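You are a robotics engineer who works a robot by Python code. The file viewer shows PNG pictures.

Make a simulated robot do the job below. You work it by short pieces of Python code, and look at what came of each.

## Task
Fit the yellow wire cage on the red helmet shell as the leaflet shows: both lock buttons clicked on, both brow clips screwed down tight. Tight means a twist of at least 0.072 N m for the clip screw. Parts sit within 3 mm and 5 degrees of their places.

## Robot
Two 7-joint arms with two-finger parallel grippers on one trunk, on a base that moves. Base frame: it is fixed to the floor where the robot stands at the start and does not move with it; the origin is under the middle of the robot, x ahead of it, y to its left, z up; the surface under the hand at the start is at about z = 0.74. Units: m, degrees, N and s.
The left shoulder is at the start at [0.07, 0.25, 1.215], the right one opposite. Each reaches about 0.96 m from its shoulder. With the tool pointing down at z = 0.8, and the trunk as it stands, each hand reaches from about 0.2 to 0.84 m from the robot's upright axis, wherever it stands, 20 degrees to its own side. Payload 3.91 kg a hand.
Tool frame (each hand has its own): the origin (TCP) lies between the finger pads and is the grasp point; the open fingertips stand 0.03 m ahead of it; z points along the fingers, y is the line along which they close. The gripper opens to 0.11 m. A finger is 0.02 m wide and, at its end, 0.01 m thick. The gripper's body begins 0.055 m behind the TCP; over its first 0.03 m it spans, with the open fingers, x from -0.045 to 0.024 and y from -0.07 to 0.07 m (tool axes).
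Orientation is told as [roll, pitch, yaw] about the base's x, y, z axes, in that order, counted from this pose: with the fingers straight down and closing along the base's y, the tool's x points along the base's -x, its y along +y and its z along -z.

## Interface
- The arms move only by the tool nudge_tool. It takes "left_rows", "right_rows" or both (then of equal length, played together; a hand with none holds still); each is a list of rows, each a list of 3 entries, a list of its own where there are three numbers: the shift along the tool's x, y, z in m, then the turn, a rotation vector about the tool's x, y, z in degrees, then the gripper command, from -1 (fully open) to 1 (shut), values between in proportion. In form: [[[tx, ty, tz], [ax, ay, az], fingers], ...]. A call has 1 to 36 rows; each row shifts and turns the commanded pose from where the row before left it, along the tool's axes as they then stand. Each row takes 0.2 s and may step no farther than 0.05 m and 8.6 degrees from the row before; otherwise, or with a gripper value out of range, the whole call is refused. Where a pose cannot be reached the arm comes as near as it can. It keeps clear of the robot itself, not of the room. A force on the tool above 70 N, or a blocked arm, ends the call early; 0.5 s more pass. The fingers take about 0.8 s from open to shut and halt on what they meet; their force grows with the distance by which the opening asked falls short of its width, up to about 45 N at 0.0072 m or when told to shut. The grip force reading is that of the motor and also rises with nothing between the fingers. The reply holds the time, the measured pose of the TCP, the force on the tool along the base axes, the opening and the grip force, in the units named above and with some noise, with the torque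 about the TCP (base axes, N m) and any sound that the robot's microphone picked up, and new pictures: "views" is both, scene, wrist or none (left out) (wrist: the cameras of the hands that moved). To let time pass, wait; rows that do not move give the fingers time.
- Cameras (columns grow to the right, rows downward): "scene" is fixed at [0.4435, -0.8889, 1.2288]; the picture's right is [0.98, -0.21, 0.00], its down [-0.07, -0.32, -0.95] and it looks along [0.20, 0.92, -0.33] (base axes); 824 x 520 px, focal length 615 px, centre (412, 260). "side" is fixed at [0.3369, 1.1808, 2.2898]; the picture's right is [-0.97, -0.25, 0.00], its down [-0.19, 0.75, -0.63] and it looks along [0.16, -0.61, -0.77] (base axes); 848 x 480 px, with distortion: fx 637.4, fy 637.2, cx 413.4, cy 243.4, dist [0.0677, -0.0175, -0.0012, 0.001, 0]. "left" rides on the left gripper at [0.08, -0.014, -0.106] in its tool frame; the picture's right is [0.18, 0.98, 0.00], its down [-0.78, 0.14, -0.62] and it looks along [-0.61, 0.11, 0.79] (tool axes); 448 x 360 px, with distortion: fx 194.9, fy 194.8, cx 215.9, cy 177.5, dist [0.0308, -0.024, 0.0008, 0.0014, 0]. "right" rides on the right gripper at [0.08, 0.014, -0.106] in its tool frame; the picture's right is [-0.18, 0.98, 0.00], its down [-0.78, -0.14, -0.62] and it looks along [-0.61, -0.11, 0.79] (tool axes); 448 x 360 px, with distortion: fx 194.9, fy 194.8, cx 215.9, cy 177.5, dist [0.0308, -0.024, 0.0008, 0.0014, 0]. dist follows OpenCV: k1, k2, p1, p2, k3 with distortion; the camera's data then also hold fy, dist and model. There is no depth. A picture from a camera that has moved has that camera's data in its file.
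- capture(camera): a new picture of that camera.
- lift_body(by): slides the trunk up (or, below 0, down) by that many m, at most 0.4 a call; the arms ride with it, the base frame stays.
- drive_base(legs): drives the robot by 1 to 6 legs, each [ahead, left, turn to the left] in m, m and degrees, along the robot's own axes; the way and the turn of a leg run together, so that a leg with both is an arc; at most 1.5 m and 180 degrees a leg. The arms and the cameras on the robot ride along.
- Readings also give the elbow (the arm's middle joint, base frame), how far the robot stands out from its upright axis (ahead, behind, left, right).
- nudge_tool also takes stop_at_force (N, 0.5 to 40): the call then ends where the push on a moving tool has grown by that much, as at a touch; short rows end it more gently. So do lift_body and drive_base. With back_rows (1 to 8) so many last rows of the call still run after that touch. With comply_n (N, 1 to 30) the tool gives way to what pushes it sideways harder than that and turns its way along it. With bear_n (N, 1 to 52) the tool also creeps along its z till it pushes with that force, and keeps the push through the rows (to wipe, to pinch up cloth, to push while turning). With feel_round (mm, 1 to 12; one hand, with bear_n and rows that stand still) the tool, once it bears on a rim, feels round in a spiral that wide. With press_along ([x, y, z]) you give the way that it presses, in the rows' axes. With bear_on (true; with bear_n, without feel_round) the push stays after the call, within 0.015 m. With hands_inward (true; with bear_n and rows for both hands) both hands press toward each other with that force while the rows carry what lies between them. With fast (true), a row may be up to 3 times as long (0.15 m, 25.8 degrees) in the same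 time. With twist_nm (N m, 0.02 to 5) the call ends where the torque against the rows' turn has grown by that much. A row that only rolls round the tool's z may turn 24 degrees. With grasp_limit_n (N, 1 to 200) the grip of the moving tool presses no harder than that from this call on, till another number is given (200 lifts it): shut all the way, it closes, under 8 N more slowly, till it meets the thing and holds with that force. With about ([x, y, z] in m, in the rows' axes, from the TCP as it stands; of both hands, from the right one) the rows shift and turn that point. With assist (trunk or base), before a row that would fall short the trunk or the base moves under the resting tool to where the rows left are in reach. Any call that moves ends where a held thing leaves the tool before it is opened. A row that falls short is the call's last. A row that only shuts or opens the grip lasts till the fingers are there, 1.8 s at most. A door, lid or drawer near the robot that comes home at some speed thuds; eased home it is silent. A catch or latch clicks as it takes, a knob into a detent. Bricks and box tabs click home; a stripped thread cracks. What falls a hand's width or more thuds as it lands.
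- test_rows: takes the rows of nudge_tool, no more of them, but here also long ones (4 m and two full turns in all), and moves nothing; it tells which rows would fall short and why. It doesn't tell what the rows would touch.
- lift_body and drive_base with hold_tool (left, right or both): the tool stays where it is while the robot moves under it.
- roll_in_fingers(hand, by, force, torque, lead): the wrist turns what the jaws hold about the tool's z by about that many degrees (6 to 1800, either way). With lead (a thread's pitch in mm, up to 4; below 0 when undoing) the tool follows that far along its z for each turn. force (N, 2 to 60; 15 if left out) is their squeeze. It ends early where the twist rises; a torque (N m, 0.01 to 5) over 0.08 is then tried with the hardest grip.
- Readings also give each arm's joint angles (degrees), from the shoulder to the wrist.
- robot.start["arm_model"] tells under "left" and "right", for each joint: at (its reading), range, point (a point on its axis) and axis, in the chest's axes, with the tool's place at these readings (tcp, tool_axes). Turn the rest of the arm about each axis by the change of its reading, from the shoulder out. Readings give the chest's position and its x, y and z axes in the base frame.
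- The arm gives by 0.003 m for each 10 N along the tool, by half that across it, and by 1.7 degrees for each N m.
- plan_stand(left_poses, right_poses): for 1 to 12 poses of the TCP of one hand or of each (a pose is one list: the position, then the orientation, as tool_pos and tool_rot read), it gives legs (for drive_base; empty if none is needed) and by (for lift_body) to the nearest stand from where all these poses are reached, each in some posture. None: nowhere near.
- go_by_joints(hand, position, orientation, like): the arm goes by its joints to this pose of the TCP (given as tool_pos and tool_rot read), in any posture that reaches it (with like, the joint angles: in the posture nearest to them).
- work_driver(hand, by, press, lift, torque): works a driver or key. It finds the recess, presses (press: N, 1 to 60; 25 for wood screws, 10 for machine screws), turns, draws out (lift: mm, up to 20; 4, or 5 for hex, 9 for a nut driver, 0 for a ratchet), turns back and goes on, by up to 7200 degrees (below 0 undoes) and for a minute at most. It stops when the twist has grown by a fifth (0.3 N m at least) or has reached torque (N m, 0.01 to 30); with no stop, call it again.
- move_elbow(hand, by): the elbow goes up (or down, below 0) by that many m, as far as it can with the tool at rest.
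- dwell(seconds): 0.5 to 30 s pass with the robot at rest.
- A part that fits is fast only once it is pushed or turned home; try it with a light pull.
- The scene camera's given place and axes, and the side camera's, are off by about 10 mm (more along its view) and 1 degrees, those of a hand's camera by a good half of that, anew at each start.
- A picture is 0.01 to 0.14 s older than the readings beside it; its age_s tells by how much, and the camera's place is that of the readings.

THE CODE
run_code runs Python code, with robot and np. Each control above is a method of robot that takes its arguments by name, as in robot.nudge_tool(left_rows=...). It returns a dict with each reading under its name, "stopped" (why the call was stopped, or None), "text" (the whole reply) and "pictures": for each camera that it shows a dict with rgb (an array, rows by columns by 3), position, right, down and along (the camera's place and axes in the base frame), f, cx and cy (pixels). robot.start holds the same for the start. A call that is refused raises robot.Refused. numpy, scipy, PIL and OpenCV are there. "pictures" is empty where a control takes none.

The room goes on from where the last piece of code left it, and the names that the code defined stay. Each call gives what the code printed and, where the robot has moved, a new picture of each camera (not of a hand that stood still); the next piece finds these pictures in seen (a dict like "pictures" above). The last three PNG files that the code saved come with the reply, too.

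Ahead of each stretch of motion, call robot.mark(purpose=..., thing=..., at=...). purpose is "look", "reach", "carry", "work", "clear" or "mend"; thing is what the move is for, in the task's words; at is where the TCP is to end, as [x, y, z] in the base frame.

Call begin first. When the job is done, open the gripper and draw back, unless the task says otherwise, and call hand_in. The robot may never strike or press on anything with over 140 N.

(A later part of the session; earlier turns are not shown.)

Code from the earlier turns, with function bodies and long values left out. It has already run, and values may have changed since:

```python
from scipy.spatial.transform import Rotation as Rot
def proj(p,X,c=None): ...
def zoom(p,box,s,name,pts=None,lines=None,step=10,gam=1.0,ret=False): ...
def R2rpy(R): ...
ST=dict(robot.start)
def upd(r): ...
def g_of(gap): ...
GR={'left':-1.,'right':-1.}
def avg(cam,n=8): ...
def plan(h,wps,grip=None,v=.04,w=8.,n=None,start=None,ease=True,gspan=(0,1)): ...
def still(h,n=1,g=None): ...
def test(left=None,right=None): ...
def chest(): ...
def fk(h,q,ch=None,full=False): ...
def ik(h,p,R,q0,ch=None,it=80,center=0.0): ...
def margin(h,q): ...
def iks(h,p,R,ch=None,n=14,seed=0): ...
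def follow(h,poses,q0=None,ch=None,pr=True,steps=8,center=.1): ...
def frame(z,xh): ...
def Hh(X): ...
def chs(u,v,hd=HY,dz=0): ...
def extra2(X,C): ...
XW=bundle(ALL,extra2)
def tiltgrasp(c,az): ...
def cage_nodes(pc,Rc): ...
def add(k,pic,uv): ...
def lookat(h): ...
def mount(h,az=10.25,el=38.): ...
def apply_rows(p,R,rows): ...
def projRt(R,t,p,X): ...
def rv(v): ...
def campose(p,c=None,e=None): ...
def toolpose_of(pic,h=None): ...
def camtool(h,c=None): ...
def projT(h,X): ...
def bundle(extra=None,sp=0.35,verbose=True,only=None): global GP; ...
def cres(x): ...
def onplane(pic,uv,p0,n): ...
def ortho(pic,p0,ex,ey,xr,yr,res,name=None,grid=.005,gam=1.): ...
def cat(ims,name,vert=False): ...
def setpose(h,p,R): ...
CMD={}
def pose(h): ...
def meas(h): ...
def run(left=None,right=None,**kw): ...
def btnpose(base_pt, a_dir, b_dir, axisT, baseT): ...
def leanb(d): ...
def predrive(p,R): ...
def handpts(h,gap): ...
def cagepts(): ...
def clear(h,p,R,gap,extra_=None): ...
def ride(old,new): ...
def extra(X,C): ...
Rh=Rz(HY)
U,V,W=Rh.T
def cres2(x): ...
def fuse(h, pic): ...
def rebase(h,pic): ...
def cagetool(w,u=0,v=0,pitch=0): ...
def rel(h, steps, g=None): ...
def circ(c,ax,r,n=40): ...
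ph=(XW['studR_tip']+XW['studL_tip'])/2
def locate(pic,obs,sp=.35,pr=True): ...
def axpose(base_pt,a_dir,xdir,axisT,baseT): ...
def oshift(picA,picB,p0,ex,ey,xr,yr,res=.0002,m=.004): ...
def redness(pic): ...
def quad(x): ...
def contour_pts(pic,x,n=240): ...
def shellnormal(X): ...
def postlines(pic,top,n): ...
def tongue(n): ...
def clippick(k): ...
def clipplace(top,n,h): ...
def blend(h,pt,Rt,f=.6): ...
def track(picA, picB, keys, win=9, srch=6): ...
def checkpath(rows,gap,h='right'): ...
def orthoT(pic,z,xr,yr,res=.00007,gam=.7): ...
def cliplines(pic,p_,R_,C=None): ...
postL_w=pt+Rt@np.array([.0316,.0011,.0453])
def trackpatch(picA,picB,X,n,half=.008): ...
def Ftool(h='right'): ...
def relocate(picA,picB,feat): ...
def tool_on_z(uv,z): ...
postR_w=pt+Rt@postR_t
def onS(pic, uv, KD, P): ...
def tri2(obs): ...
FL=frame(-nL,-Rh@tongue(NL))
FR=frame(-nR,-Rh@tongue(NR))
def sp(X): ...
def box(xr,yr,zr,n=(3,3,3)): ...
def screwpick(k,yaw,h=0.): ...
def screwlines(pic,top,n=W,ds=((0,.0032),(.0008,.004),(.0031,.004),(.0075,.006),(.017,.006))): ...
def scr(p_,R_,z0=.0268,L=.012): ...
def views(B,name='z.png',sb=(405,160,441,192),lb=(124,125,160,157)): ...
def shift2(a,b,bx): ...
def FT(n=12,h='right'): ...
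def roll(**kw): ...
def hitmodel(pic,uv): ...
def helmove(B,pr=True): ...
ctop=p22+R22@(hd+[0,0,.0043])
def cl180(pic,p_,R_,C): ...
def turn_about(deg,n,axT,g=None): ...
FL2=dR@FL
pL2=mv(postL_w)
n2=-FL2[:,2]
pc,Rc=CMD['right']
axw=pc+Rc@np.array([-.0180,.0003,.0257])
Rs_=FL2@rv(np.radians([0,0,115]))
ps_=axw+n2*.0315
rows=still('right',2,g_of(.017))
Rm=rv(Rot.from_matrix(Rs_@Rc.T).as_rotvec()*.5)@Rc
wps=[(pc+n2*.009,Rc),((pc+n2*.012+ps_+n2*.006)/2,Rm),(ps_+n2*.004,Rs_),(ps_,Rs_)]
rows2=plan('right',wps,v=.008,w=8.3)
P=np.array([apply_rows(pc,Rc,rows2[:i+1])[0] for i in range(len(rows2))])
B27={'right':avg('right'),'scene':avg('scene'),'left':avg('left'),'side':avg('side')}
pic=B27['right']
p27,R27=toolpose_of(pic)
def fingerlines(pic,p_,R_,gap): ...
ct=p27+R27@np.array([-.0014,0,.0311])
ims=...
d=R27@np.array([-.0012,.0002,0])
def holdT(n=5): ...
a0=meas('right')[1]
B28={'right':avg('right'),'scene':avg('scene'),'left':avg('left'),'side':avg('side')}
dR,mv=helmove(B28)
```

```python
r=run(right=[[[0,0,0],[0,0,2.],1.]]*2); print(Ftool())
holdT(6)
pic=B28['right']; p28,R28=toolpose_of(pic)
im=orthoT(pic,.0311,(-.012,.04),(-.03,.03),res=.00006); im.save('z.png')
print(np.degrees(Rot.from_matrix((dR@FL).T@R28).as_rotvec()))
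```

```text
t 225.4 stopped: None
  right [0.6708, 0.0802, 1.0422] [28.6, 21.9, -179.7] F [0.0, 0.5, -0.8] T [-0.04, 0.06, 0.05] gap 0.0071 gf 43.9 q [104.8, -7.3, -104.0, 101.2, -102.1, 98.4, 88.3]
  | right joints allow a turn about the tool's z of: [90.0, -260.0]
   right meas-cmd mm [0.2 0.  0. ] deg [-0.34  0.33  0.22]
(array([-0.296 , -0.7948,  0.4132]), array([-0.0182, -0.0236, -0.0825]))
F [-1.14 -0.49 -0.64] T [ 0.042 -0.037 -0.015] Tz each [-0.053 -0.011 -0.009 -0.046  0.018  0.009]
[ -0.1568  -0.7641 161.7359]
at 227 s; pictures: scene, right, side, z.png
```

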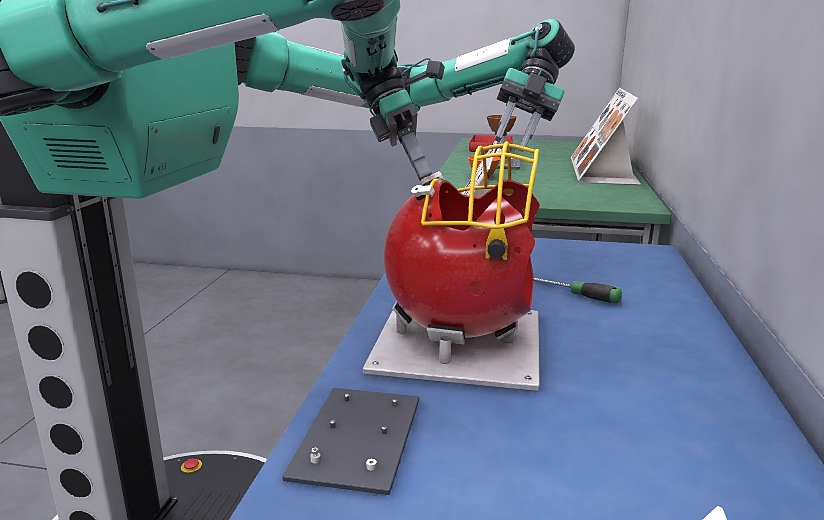

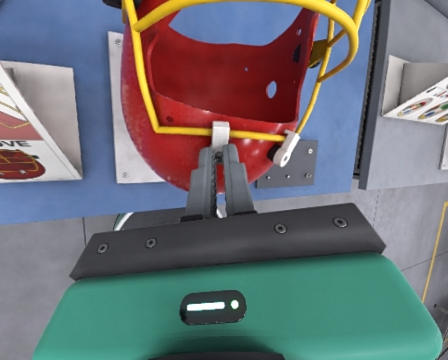

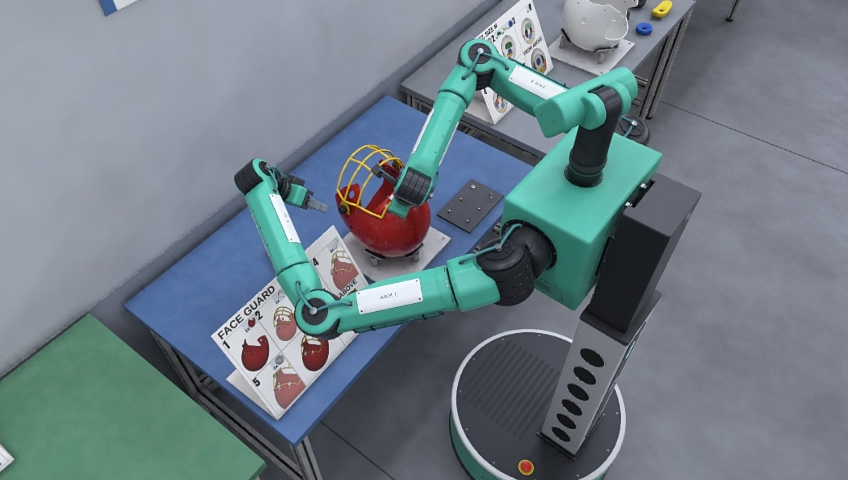

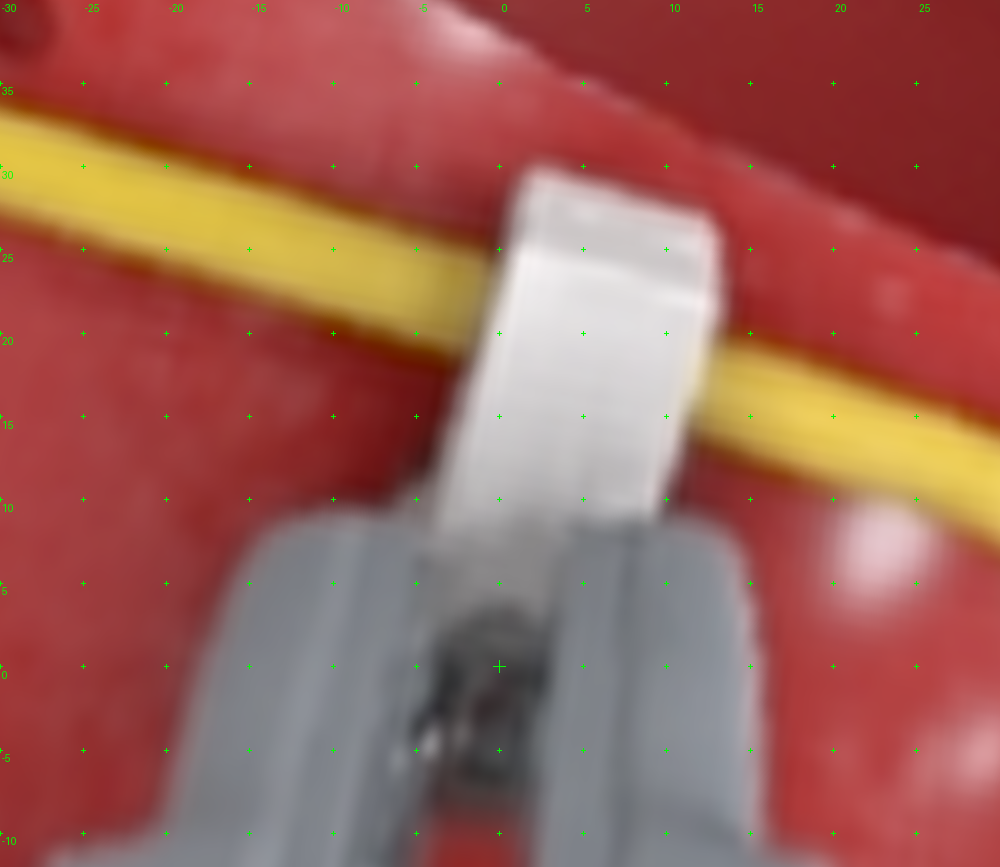

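```python
def creep(nmax,step=4.,goal=.105):
    o=[]
    for i in range(nmax):
        rows=[[[0,0,0],[0,0,step],1.]]
        r=upd(robot.nudge_tool(right_rows=rows)); CMD['right']=apply_rows(*CMD['right'],rows); F_,T_=Ftool(); o.append(-T_[2])
        print(r['clock'],'F',F_.round(1),'T',T_.round(3),'gap',r['right_finger_gap'],[l for l in r['text'].split('\n') if not l.startswith(('clock','left_','right','trunk','robot x','stands','chest'))])
        if r['stopped'] or (len(o)>=3 and np.mean(o[-3:])>goal) or o[-1]>.16: break
    print('mean',np.mean(o).round(3)); return o
o=creep(6)
```

```text
227.7 F [ 0.8  0.  -0.2] T [ 0.051  0.037 -0.054] gap 0.0071 []
228.3 F [-1.5  0.8 -0.7] T [ 0.038 -0.016 -0.086] gap 0.0071 []
229.0 F [-1.2  1.1  0.4] T [-0.021  0.024 -0.099] gap 0.0071 []
229.6 F [ 1.8 -0.2  0.8] T [ 0.    0.04 -0.07] gap 0.0071 []
230.2 F [2.8 0.1 0.6] T [-0.003  0.007 -0.073] gap 0.0071 []
230.9 F [ 2.7  0.  -1.4] T [-0.096  0.075 -0.076] gap 0.0071 []
mean 0.076
at 231 s; pictures: scene, right, side
```

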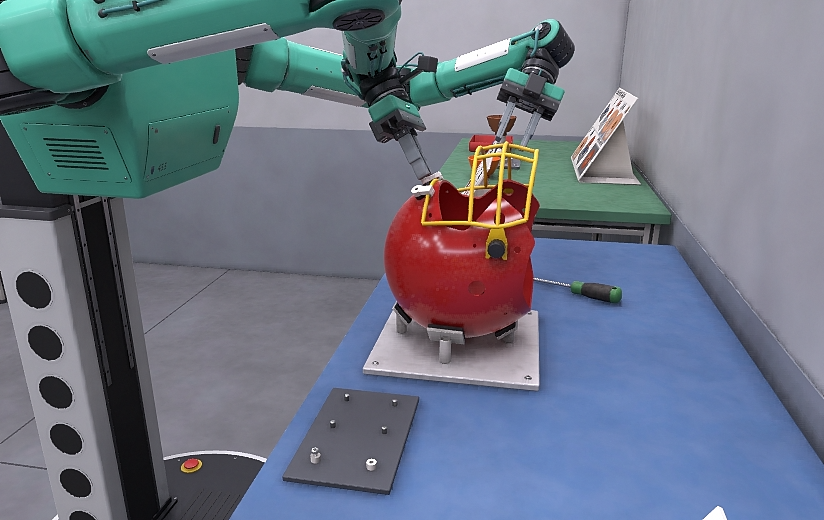

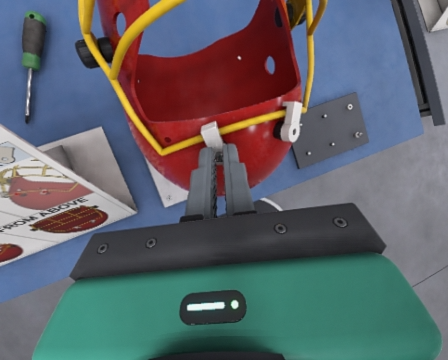

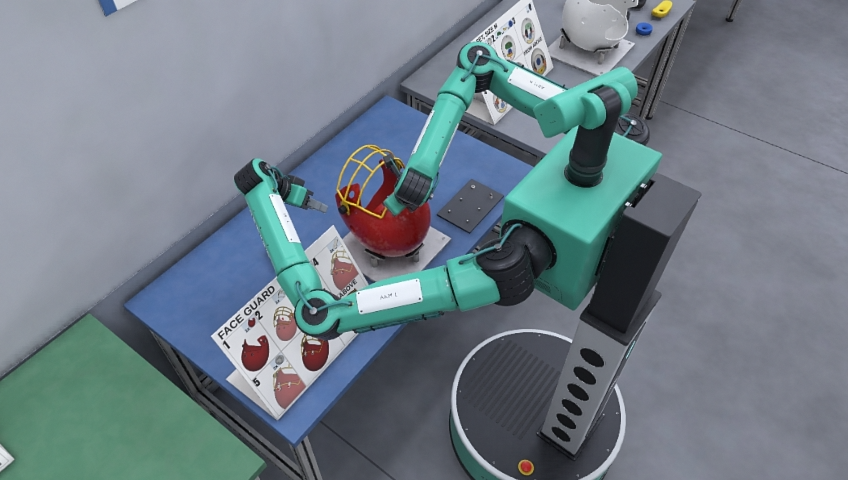

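```python
r=upd(robot.dwell(seconds=1.5)); print(Ftool())
a0=meas('right')[1]
r=run(right=[[[0,0,0],[0,0,3.],1.]]*12,twist_nm=.115); print(Ftool())
print('turned',np.degrees(Rot.from_matrix(a0.T@meas('right')[1]).as_rotvec()))
B29={'right':avg('right'),'scene':avg('scene'),'left':avg('left'),'side':avg('side')}
dR,mv=helmove(B29)
pic=B29['right']; p29,R29=toolpose_of(pic); print(np.degrees(Rot.from_matrix((dR@FL).T@R29).as_rotvec()))
im=orthoT(pic,.0311,(-.012,.04),(-.035,.025),res=.00006); im.save('z.png')
```

```text
(array([ 3.8504, -0.1564, -1.3712]), array([ 0.0351,  0.0818, -0.0383]))
t 236.6 stopped: stopped in row 12 (right hand): the torque grew by the amount asked; the commanded pose is now the measured one
  right [0.6713, 0.0796, 1.0431] [-2.8, 35.2, 120.7] F [-0.9, 0.5, -0.6] T [-0.01, -0.02, 0.0] gap 0.0071 gf 43.3 q [104.1, -6.9, -103.5, 101.7, -103.2, 98.8, 141.6]
  | right joints allow a turn about the tool's z of: [30.0, -310.0]
  | stopped in row 12 (right hand): the torque grew by the amount asked; the commanded pose is now the measured one
   right meas-cmd mm [ 0.7 -0.6  0.9] deg [-2.24  3.28  6.04]
   (cmd reset)
(array([-1.0726,  0.5169, -0.0477]), array([0.0099, 0.0191, 0.006 ]))
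turned [ 0.4162 -0.1791 28.7709]
17 feats; rot(helmet axes) [ 2.06 -0.17 -1.94] shift [-0.3 -2.3 -0. ] rms 0.34
[   0.4397    0.2448 -141.5741]
at 237 s; pictures: scene, right, side, z.png
```

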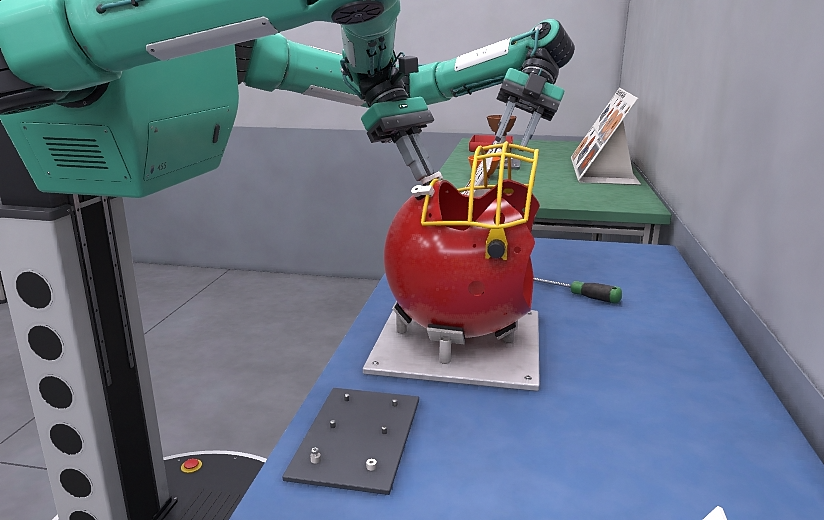

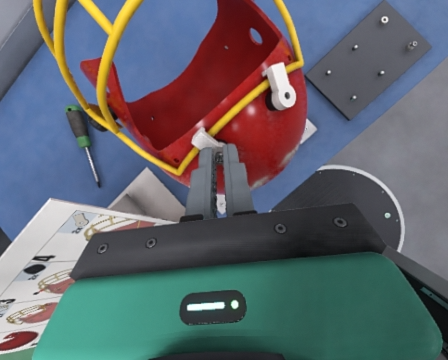

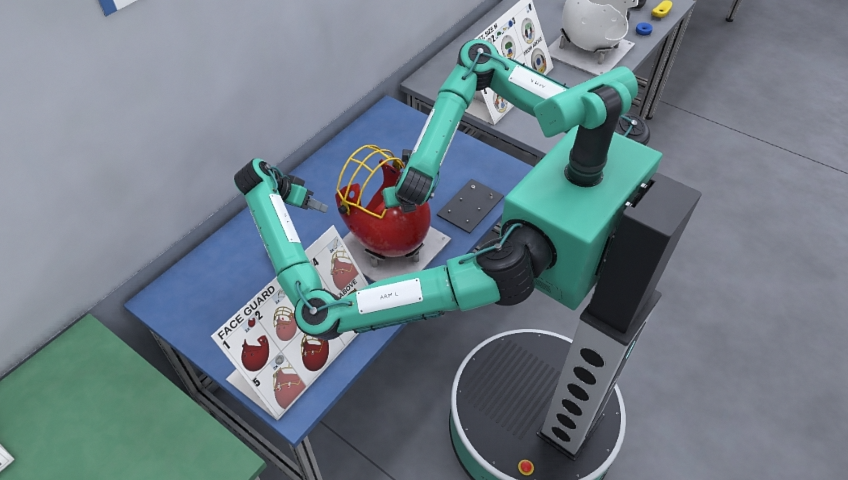

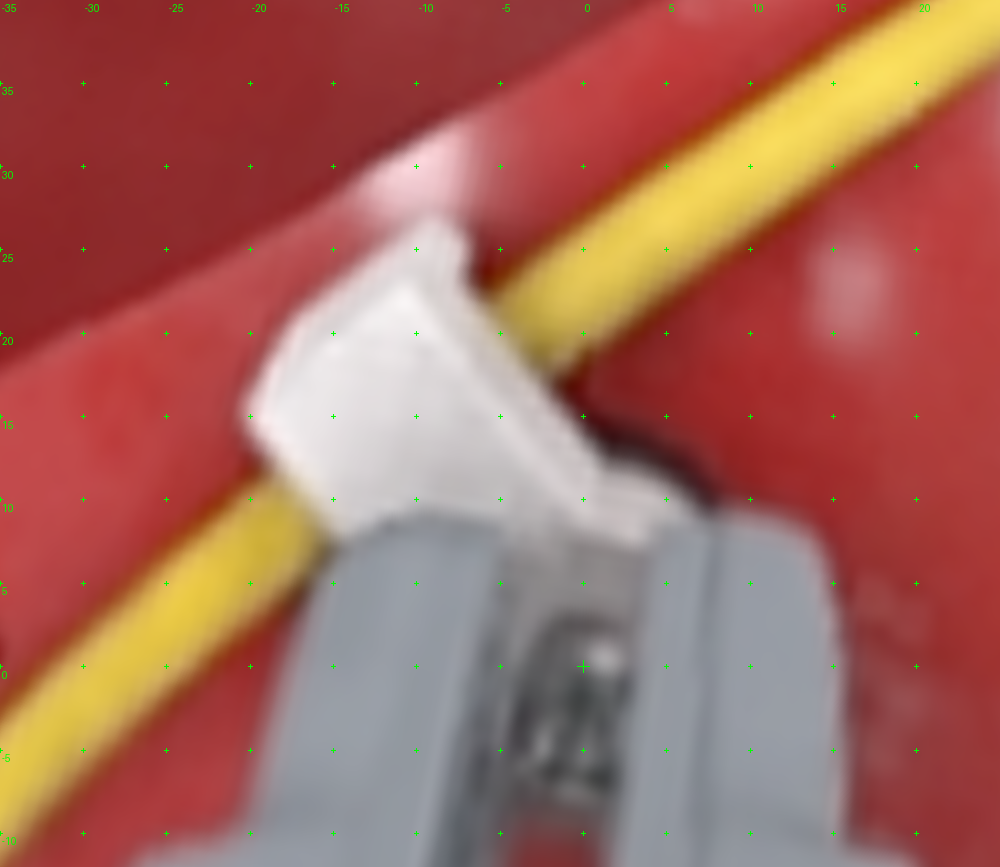

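```python
pc,Rc=CMD['right']; n2=-Rc[:,2]
pS,RS=screwpick('screwA',157,.012)
Ri=lambda f: rv(Rot.from_matrix(RS@Rc.T).as_rotvec()*f)@Rc
rows=still('right',2,g_of(.017)); GR['right']=g_of(.017)
wps=[(pc+n2*.022,Rc),(ph+Rh@np.array([-.195,-.06,.12]),Ri(.3)),(ph+Rh@np.array([-.215,-.2,.035]),Ri(.7)),(pS+W*.05,RS),(pS,RS)]
rows2=plan('right',wps,grip=g_of(.02),w=8.3,v=.038)
print(len(rows2),np.round([r_[0] for r_ in rows2[:3]],4)); test(right=rows+rows2); checkpath(rows2,.02)
```

```text
17 [[-0.0001 -0.0014 -0.0167]
 [ 0.0057  0.0227 -0.0137]
 [ 0.0105  0.0357 -0.0018]]
every row is in reach
[[0.028 0.042 0.048 0.058 0.072 0.08  0.087 0.098 0.111 0.119 0.132 0.149 0.167 0.183 0.189 0.189 0.189]
 [0.032 0.046 0.054 0.066 0.079 0.088 0.094 0.109 0.115 0.12  0.136 0.159 0.184 0.205 0.216 0.222 0.227]
 [1.026 1.039 1.045 1.048 1.046 1.032 1.011 0.987 0.964 0.943 0.924 0.903 0.881 0.853 0.818 0.789 0.772]]
at 237 s; pictures: scene, side
```

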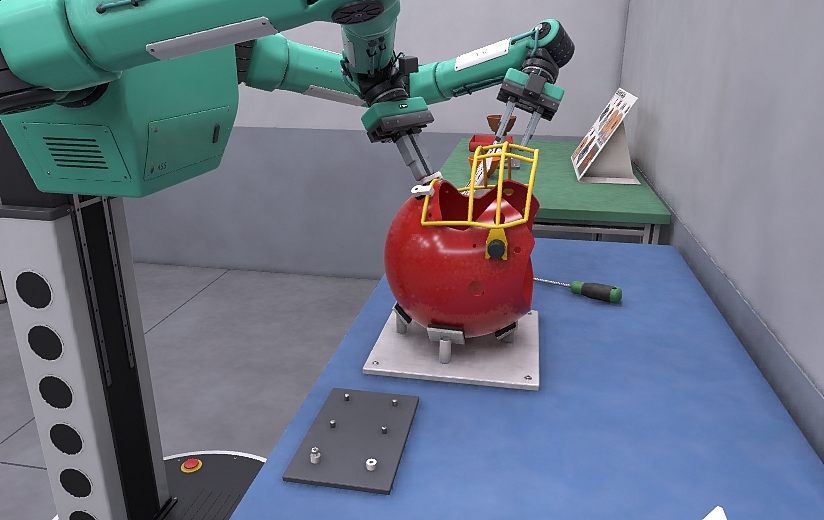

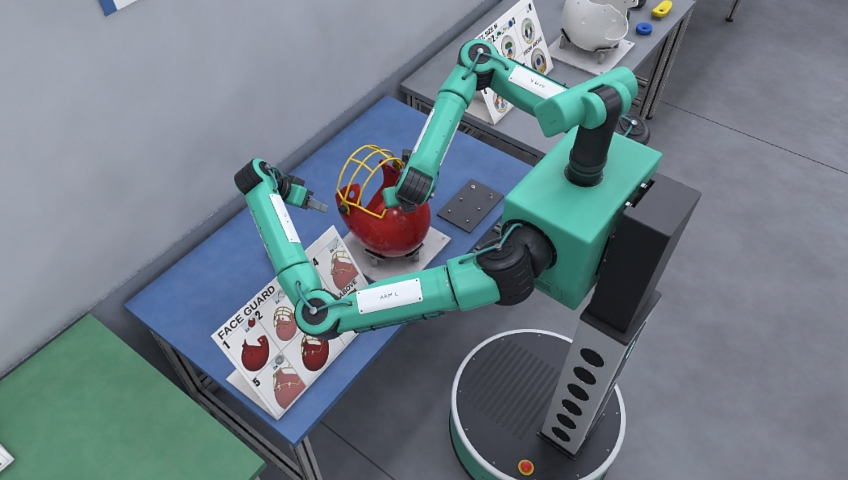

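```python
robot.mark(purpose='reach',thing='second clip screw',at=pS.tolist())
rows2=rel('right',[(n2*.006,)])+plan('right',wps,grip=g_of(.02),w=8.3,v=.038,start=(pc+n2*.006,Rc))
r=run(right=rows+rows2)
B30={'right':avg('right'),'scene':avg('scene'),'left':avg('left'),'side':avg('side')}
dR,mv=helmove(B30)
pic=B30['right']
XW['holderB']=XW['screwB']-W*.0075
keys3=['tray_near_right','tray_far_right','tray_near_left','pinCA','pinCB','pinA','holderB','screwA']
zoom(pic,(0,0,448,230),3,'z.png',pts=[proj(pic,XW[k_])+.5 for k_ in keys3],step=20)
zoom(pic,(190,125,250,185),15,'z2.png',pts=[proj(pic,XW['screwA'])+.5],step=5,gam=.8)
cat([zoom(B30['scene'],(405,160,450,205),18,None,gam=.8,ret=True,step=5),zoom(B30['left'],(125,125,170,170),18,None,gam=.8,ret=True,step=5)],'z3.png')
```

```text
t 241.7 stopped: None
  right [0.4644, -0.2639, 0.8031] [0.1, 0.1, 157.0] F [0.1, -0.1, -0.5] T [0.04, -0.02, 0.01] gap 0.019 gf 0.1 q [80.1, 58.6, -116.6, 119.8, -114.2, 63.2, 67.3]
  | right joints allow a turn about the tool's z of: [110.0, -240.0]
   right meas-cmd mm [-1.3 -1.   1.3] deg [-0.13 -0.05 -0.  ]
19 feats; rot(helmet axes) [ 1.88 -0.29 -1.93] shift [-0.2 -2.1 -0.2] rms 0.36
at 242 s; pictures: scene, right, side, z.png, z2.png, z3.png
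```

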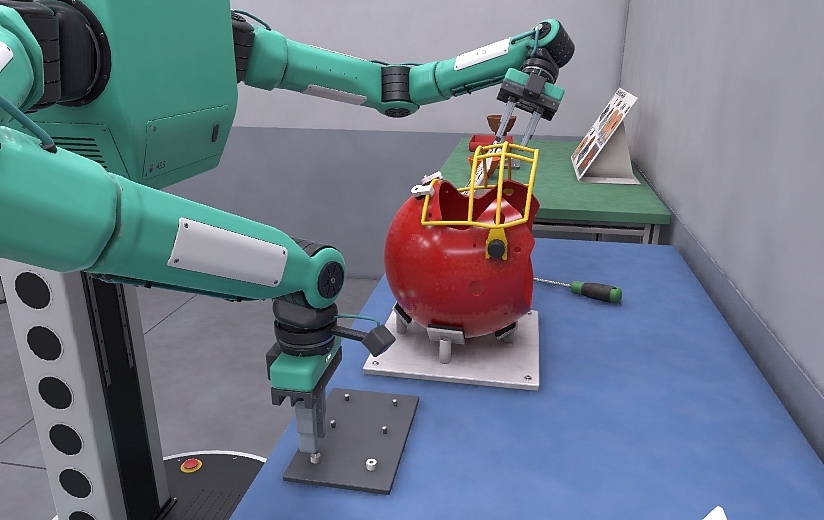

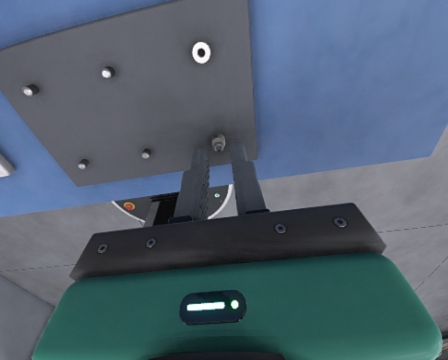

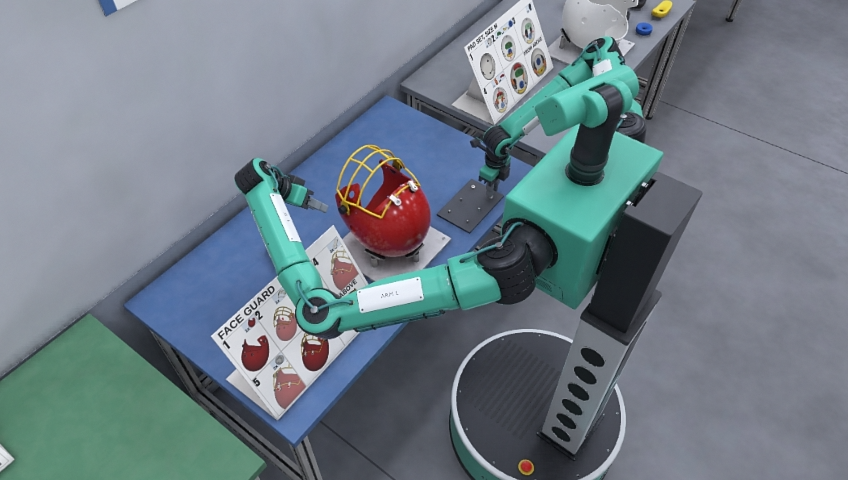

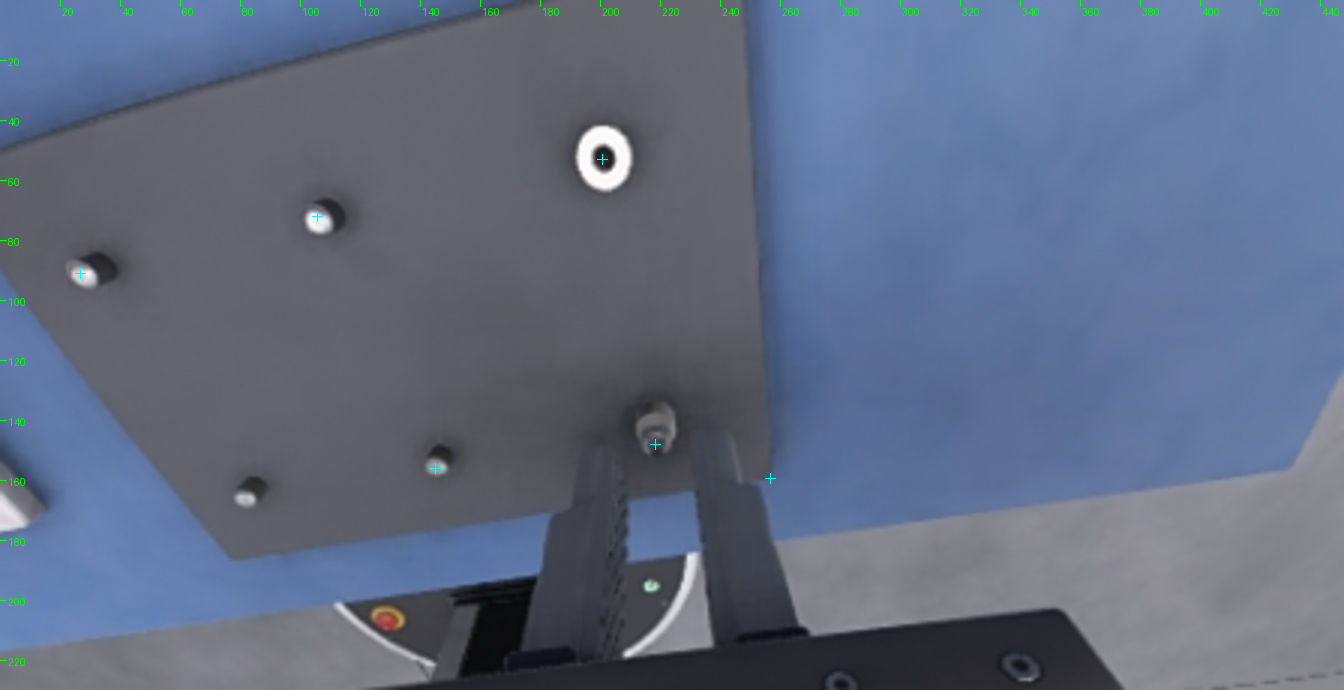

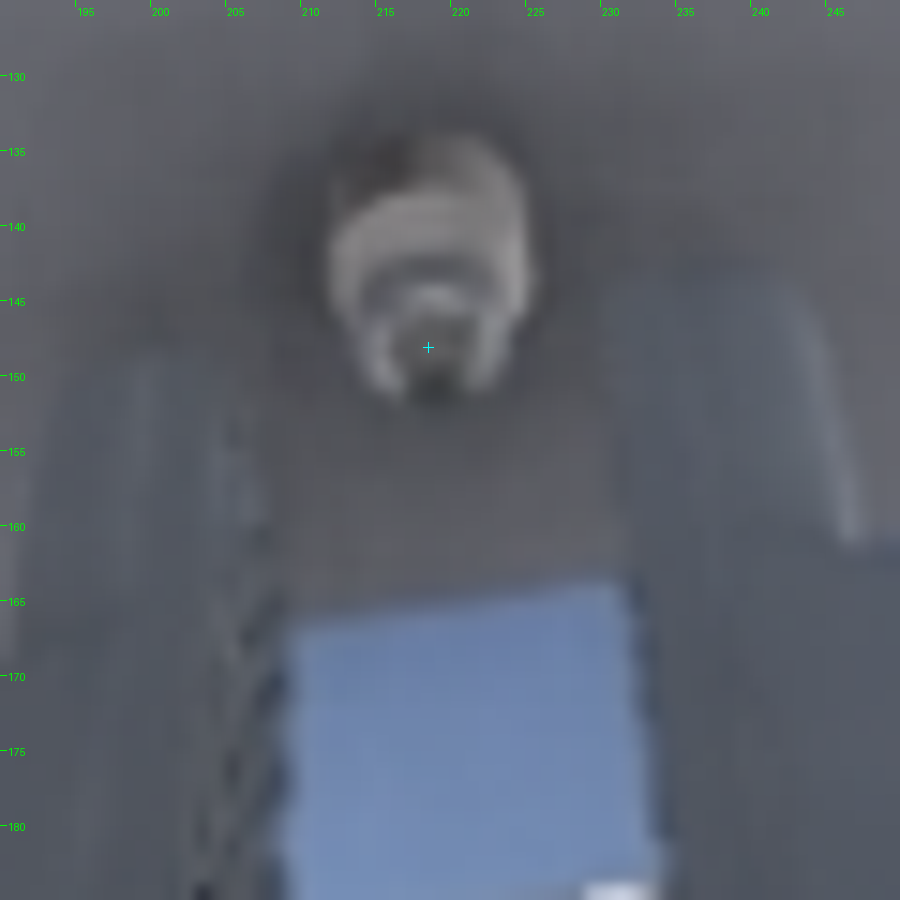

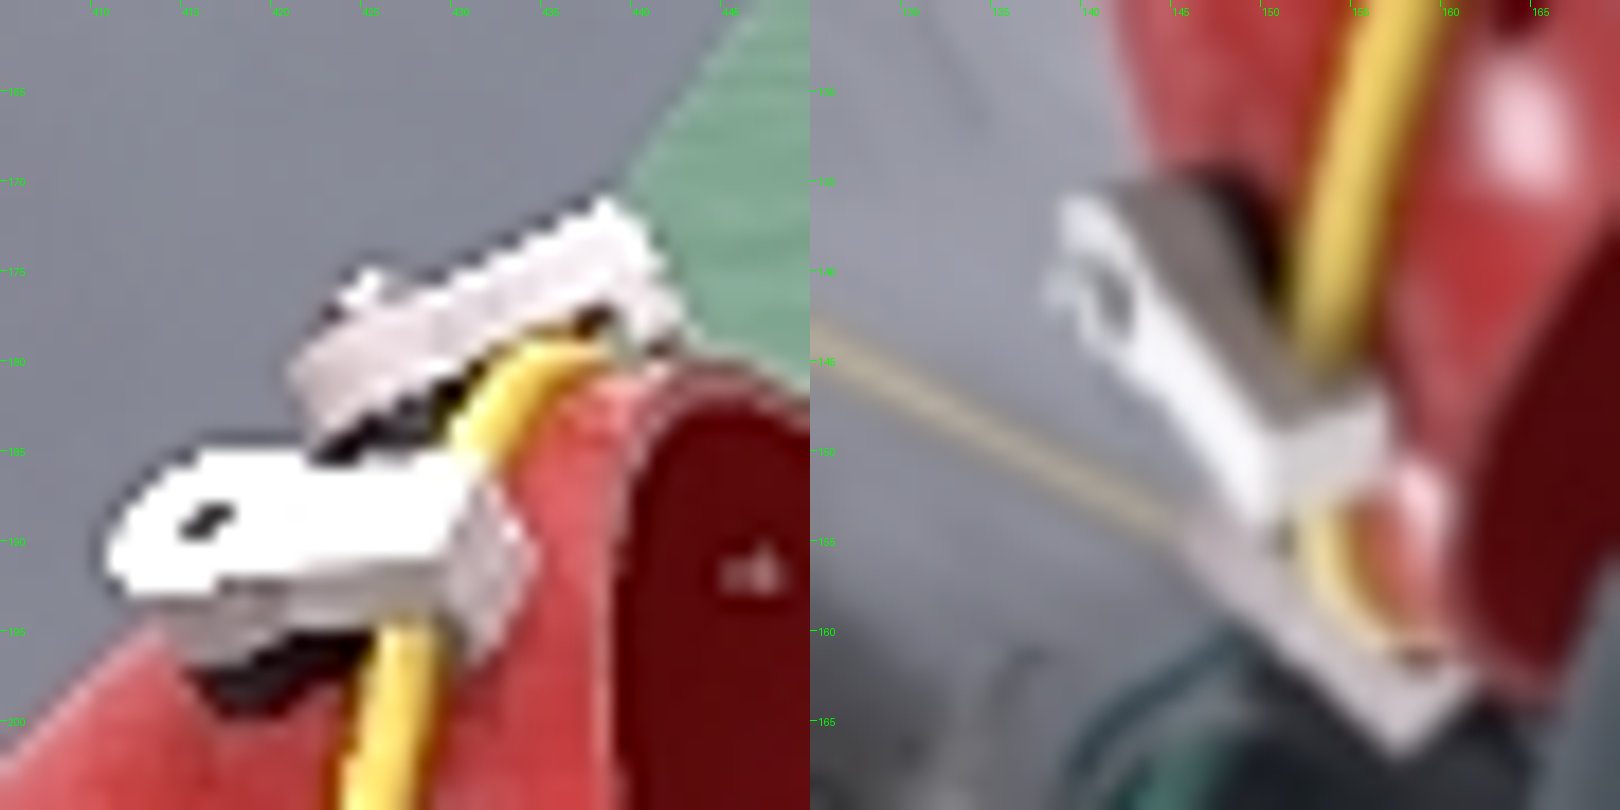

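```python
ob=[('screwA',(218.8,148.2)),('holderB',(201.3,52.3)),('pinCA',(106.2,73.3)),('pinCB',(27.7,91.)),('pinA',(145.4,155.)),('tray_far_left',(77,186.2))]
p30,R30=locate(pic,ob); sa=R30.T@(XW['screwA']-p30); print(sa,p30-meas('right')[0],p30-CMD['right'][0])
st_=tool_on_z((218.8,148.2),sa[2]-.0004); print(st_)
d=R30@(st_-np.array([0,0,.0266]))
robot.mark(purpose='reach',thing='second clip screw',at=(p30+d).tolist())
r=run(right=rel('right',[(d*.35,),(d*.45,),(d*.2,)],g_of(.015)))
B31={'right':avg('right')}
pic=B31['right']
keys3=['holderB','pinCA','pinCB','pinA','tray_far_left']
ob=track(B30['right'],pic,keys3); 
p31,R31=locate(pic,ob); print(R31.T@(XW['screwA']-p31), p31-meas('right')[0])
zoom(pic,(195,135,245,185),16,'z.png',step=5,gam=.7,lines=[projT('right',circ(np.array([0,0,z_]),np.array([0,0,1.]),.004)) for z_ in (.0268,)])
```

```text
e [0.03 0.   0.02] [0.  0.1 0.4] res [-0.  -0.4 -0.2  0.5  0.1 -1.3 -0.2 -0.1 -0.   0.7  0.5  0.4]
[ 0.0019 -0.0001  0.0401] [-0.0005  0.0017 -0.0002] [-0.0017  0.0007  0.0011]
[ 0.0017 -0.0001  0.0397]
t 242.8 stopped: None
  right [0.4658, -0.2633, 0.7912] [0.1, 0.0, 157.0] F [0.5, 0.1, 0.4] T [0.0, -0.02, 0.0] gap 0.0154 gf 0.0 q [80.1, 57.6, -118.2, 118.5, -114.7, 61.5, 67.5]
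  | right joints allow a turn about the tool's z of: [110.0, -250.0]
   right meas-cmd mm [-1.5  0.2  2.5] deg [-0.09  0.04 -0.  ]
e [-0.01  0.01  0.04] [ 1.1 -0.6 -0.3] res [-0.2  0.1 -0.  -0.4  0.1 -0.3 -0.   0.   0.3  1. ]
[ 0.0005 -0.0009  0.0273] [-0.0009 -0.0002 -0.0011]
at 243 s; pictures: scene, right, side, z.png
```

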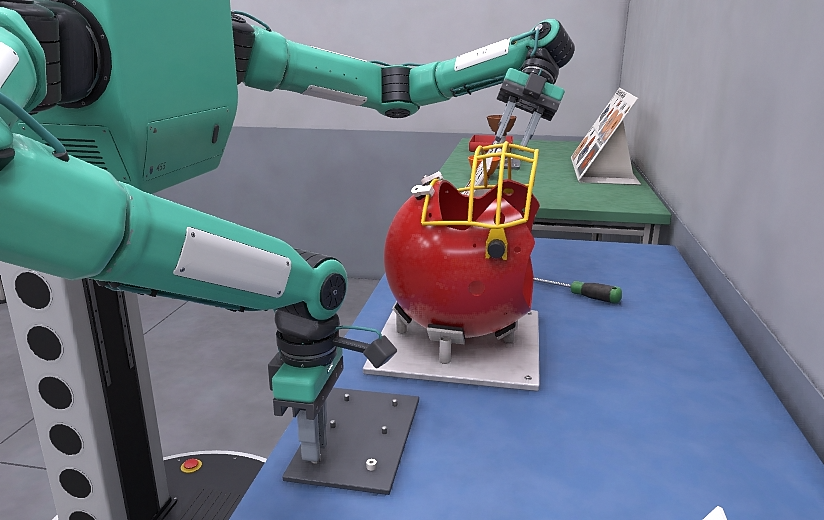

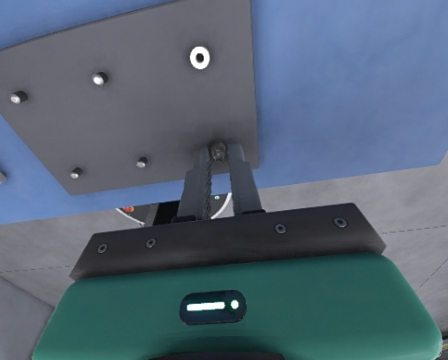

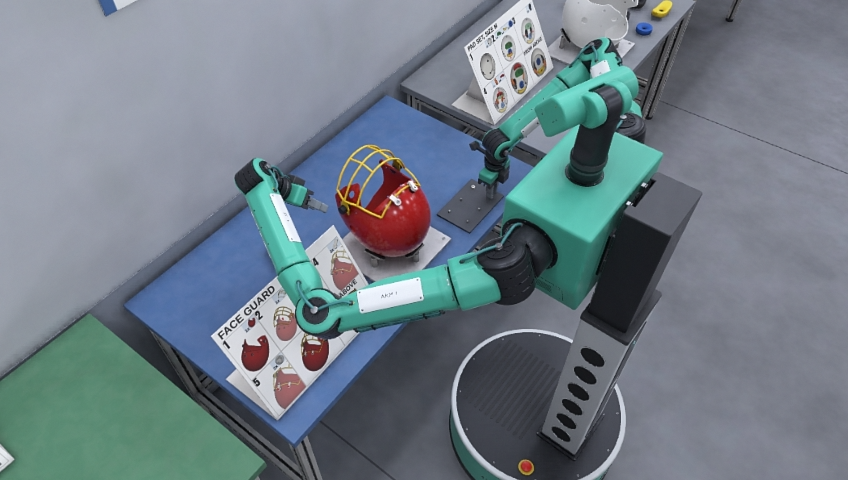

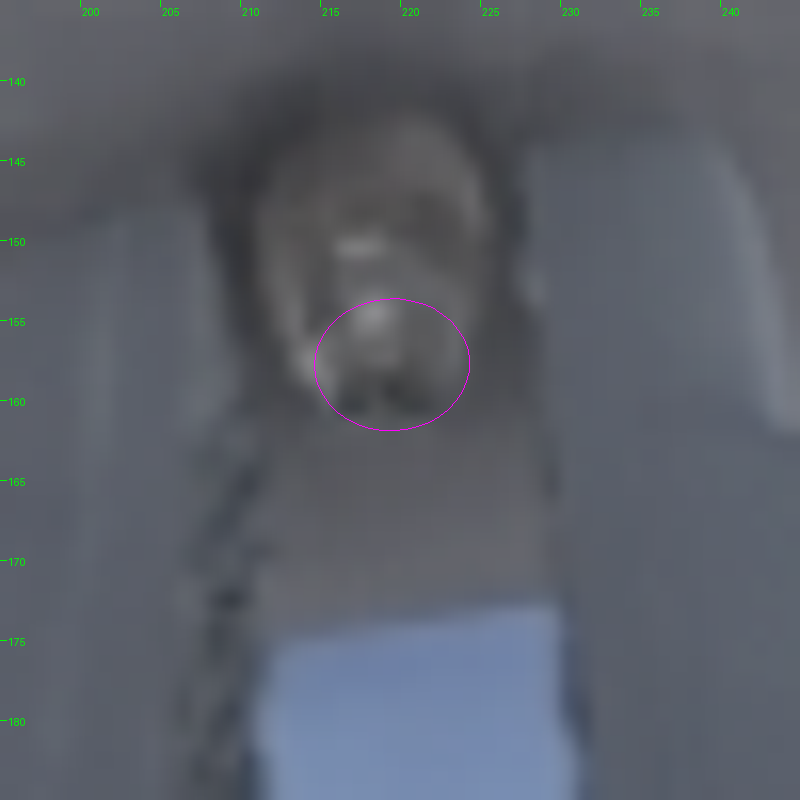

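```python
d=R31@np.array([.0003,-.0007,.0002])
r=run(right=rel('right',[(d,)],g_of(.012))+still('right',1,g_of(.009))+still('right',2,1.)); print(Ftool())
B32={'right':avg('right')}
pic=B32['right']; p32,R32=locate(pic,track(B30['right'],pic,keys3)); print(R32.T@(XW['screwA']-p32), p32-meas('right')[0])
zoom(pic,(195,135,245,185),16,'z.png',step=5,gam=.7,lines=[projT('right',circ(np.array([0,0,z_]),np.array([0,0,1.]),.004)) for z_ in (.0268,)])
FR2=dR@FR; pR2=mv(postR_w); nR2=-FR2[:,2]
RH=FR2@rv(np.radians([0,0,90])); pH=pR2+nR2*(.005+.056)
blend('right',p32,R32,.5)
pc,Rc=CMD['right']
Ri=lambda f: rv(Rot.from_matrix(RH@Rc.T).as_rotvec()*f)@Rc
wps=[(pc+W*.025,Rc),(ph+Rh@np.array([-.205,-.2,0]),Ri(.4)),(ph+Rh@np.array([-.19,-.10,.10]),Ri(.85)),(pH+nR2*.015,RH),(pH,RH)]
rows=rel('right',[(W*.006,)])+plan('right',wps,w=8.3,v=.038,start=(pc+W*.006,Rc))
print(len(rows),R2rpy(RH),np.round([r_[0] for r_ in rows[:3]],4)); test(right=rows); checkpath(rows,.008)
```

```text
t 243.8 stopped: None
  right [0.4678, -0.2649, 0.7909] [0.2, 0.2, 157.1] F [0.0, -1.2, 1.8] T [-0.01, -0.01, 0.02] gap 0.0075 gf 45.2 q [80.0, 57.6, -118.0, 118.5, -115.0, 61.4, 67.7]
  | right joints allow a turn about the tool's z of: [110.0, -250.0]
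   right meas-cmd mm [-0.  -1.9  2.4] deg [-0.26 -0.11  0.1 ]
(array([ 0.4732,  1.1117, -1.7945]), array([-0.0053,  0.0132, -0.02  ]))
e [0.   0.02 0.  ] [-0.1  0.6 -0.4] res [-0.1 -0.1  0.1  0.   0.1  0.  -0.2  0.2 -0.  -0.1]
[-0.0009 -0.0001  0.0273] [-0.0015  0.0017 -0.0008]
16 [  30.153    22.8985 -114.9234] [[ 0.      0.     -0.006 ]
 [ 0.0001  0.     -0.0165]
 [-0.0004 -0.0065 -0.0283]]
every row is in reach
[[0.188 0.188 0.183 0.166 0.148 0.132 0.12  0.11  0.095 0.085 0.079 0.075 0.07  0.061 0.053 0.038]
 [0.229 0.223 0.212 0.192 0.173 0.145 0.123 0.115 0.123 0.105 0.088 0.079 0.075 0.066 0.058 0.042]
 [0.765 0.782 0.81  0.837 0.86  0.88  0.899 0.921 0.943 0.966 0.989 1.009 1.024 1.033 1.037 1.025]]
at 244 s; pictures: scene, right, side, z.png
```

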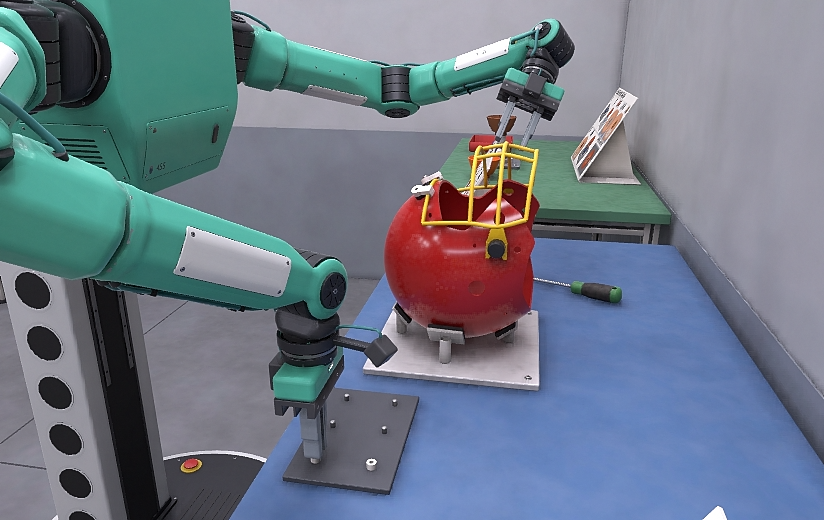

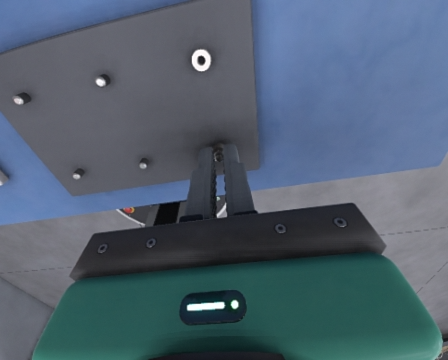

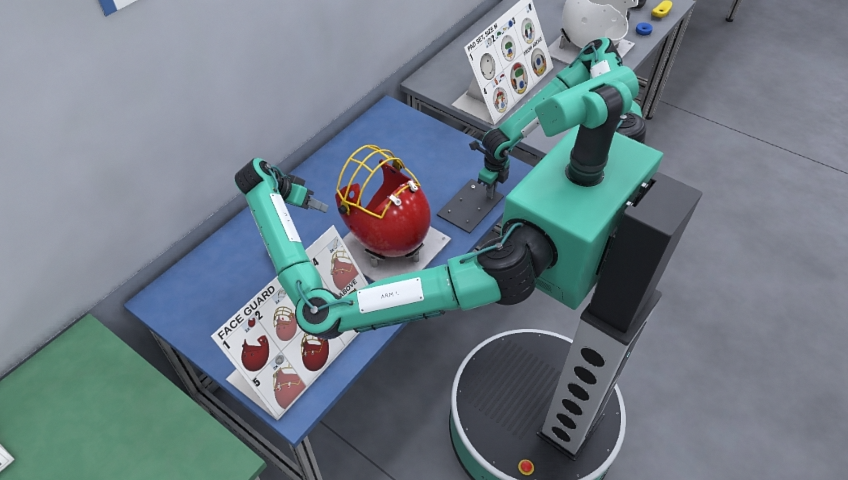

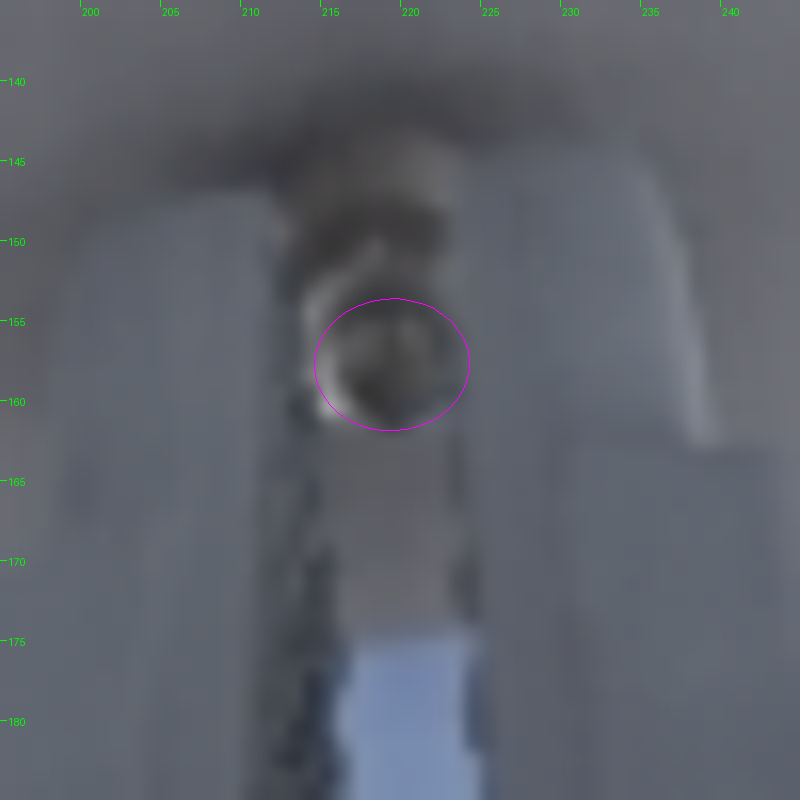

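```python
robot.mark(purpose='carry',thing='second clip screw',at=pH.tolist())
r=run(right=rows)
B33={'right':avg('right'),'scene':avg('scene'),'left':avg('left')}
pic=B33['right']; p33,R33=toolpose_of(pic); print(R33.T@(pR2-p33),R33.T@nR2)
zoom(pic,(192,120,245,175),16,'z.png',step=5,gam=.7,lines=[proj(pic,l_)+.5 for l_ in scr(p33,R33)])
zoom(B33['scene'],(390,155,445,205),16,'z2.png',gam=.8,step=5,lines=[proj(B33['scene'],l_)+.5 for l_ in scr(p33,R33)]+fingerlines(B33['scene'],p33,R33,.0075))
zoom(B33['left'],(120,145,175,190),16,'z3.png',gam=.8,step=5,lines=[proj(B33['left'],l_)+.5 for l_ in scr(p33,R33)]+fingerlines(B33['left'],p33,R33,.0075))
```

```text
t 248.2 stopped: None
  right [0.6176, -0.0029, 1.0599] [29.9, 22.6, -115.3] F [0.3, -0.1, 0.5] T [0.0, -0.01, 0.0] gap 0.0075 gf 45.1 q [104.6, 24.9, -104.2, 131.1, -123.3, 67.3, 33.9]
  | right joints allow a turn about the tool's z of: [190.0, -280.0]
   right meas-cmd mm [ 0.6 -1.5 -0.2] deg [-0.17  0.34 -0.28]
[0.0008 0.0006 0.0597] [-0.0073 -0.0036 -1.    ]
at 248 s; pictures: scene, right, side, z.png, z2.png, z3.png
```

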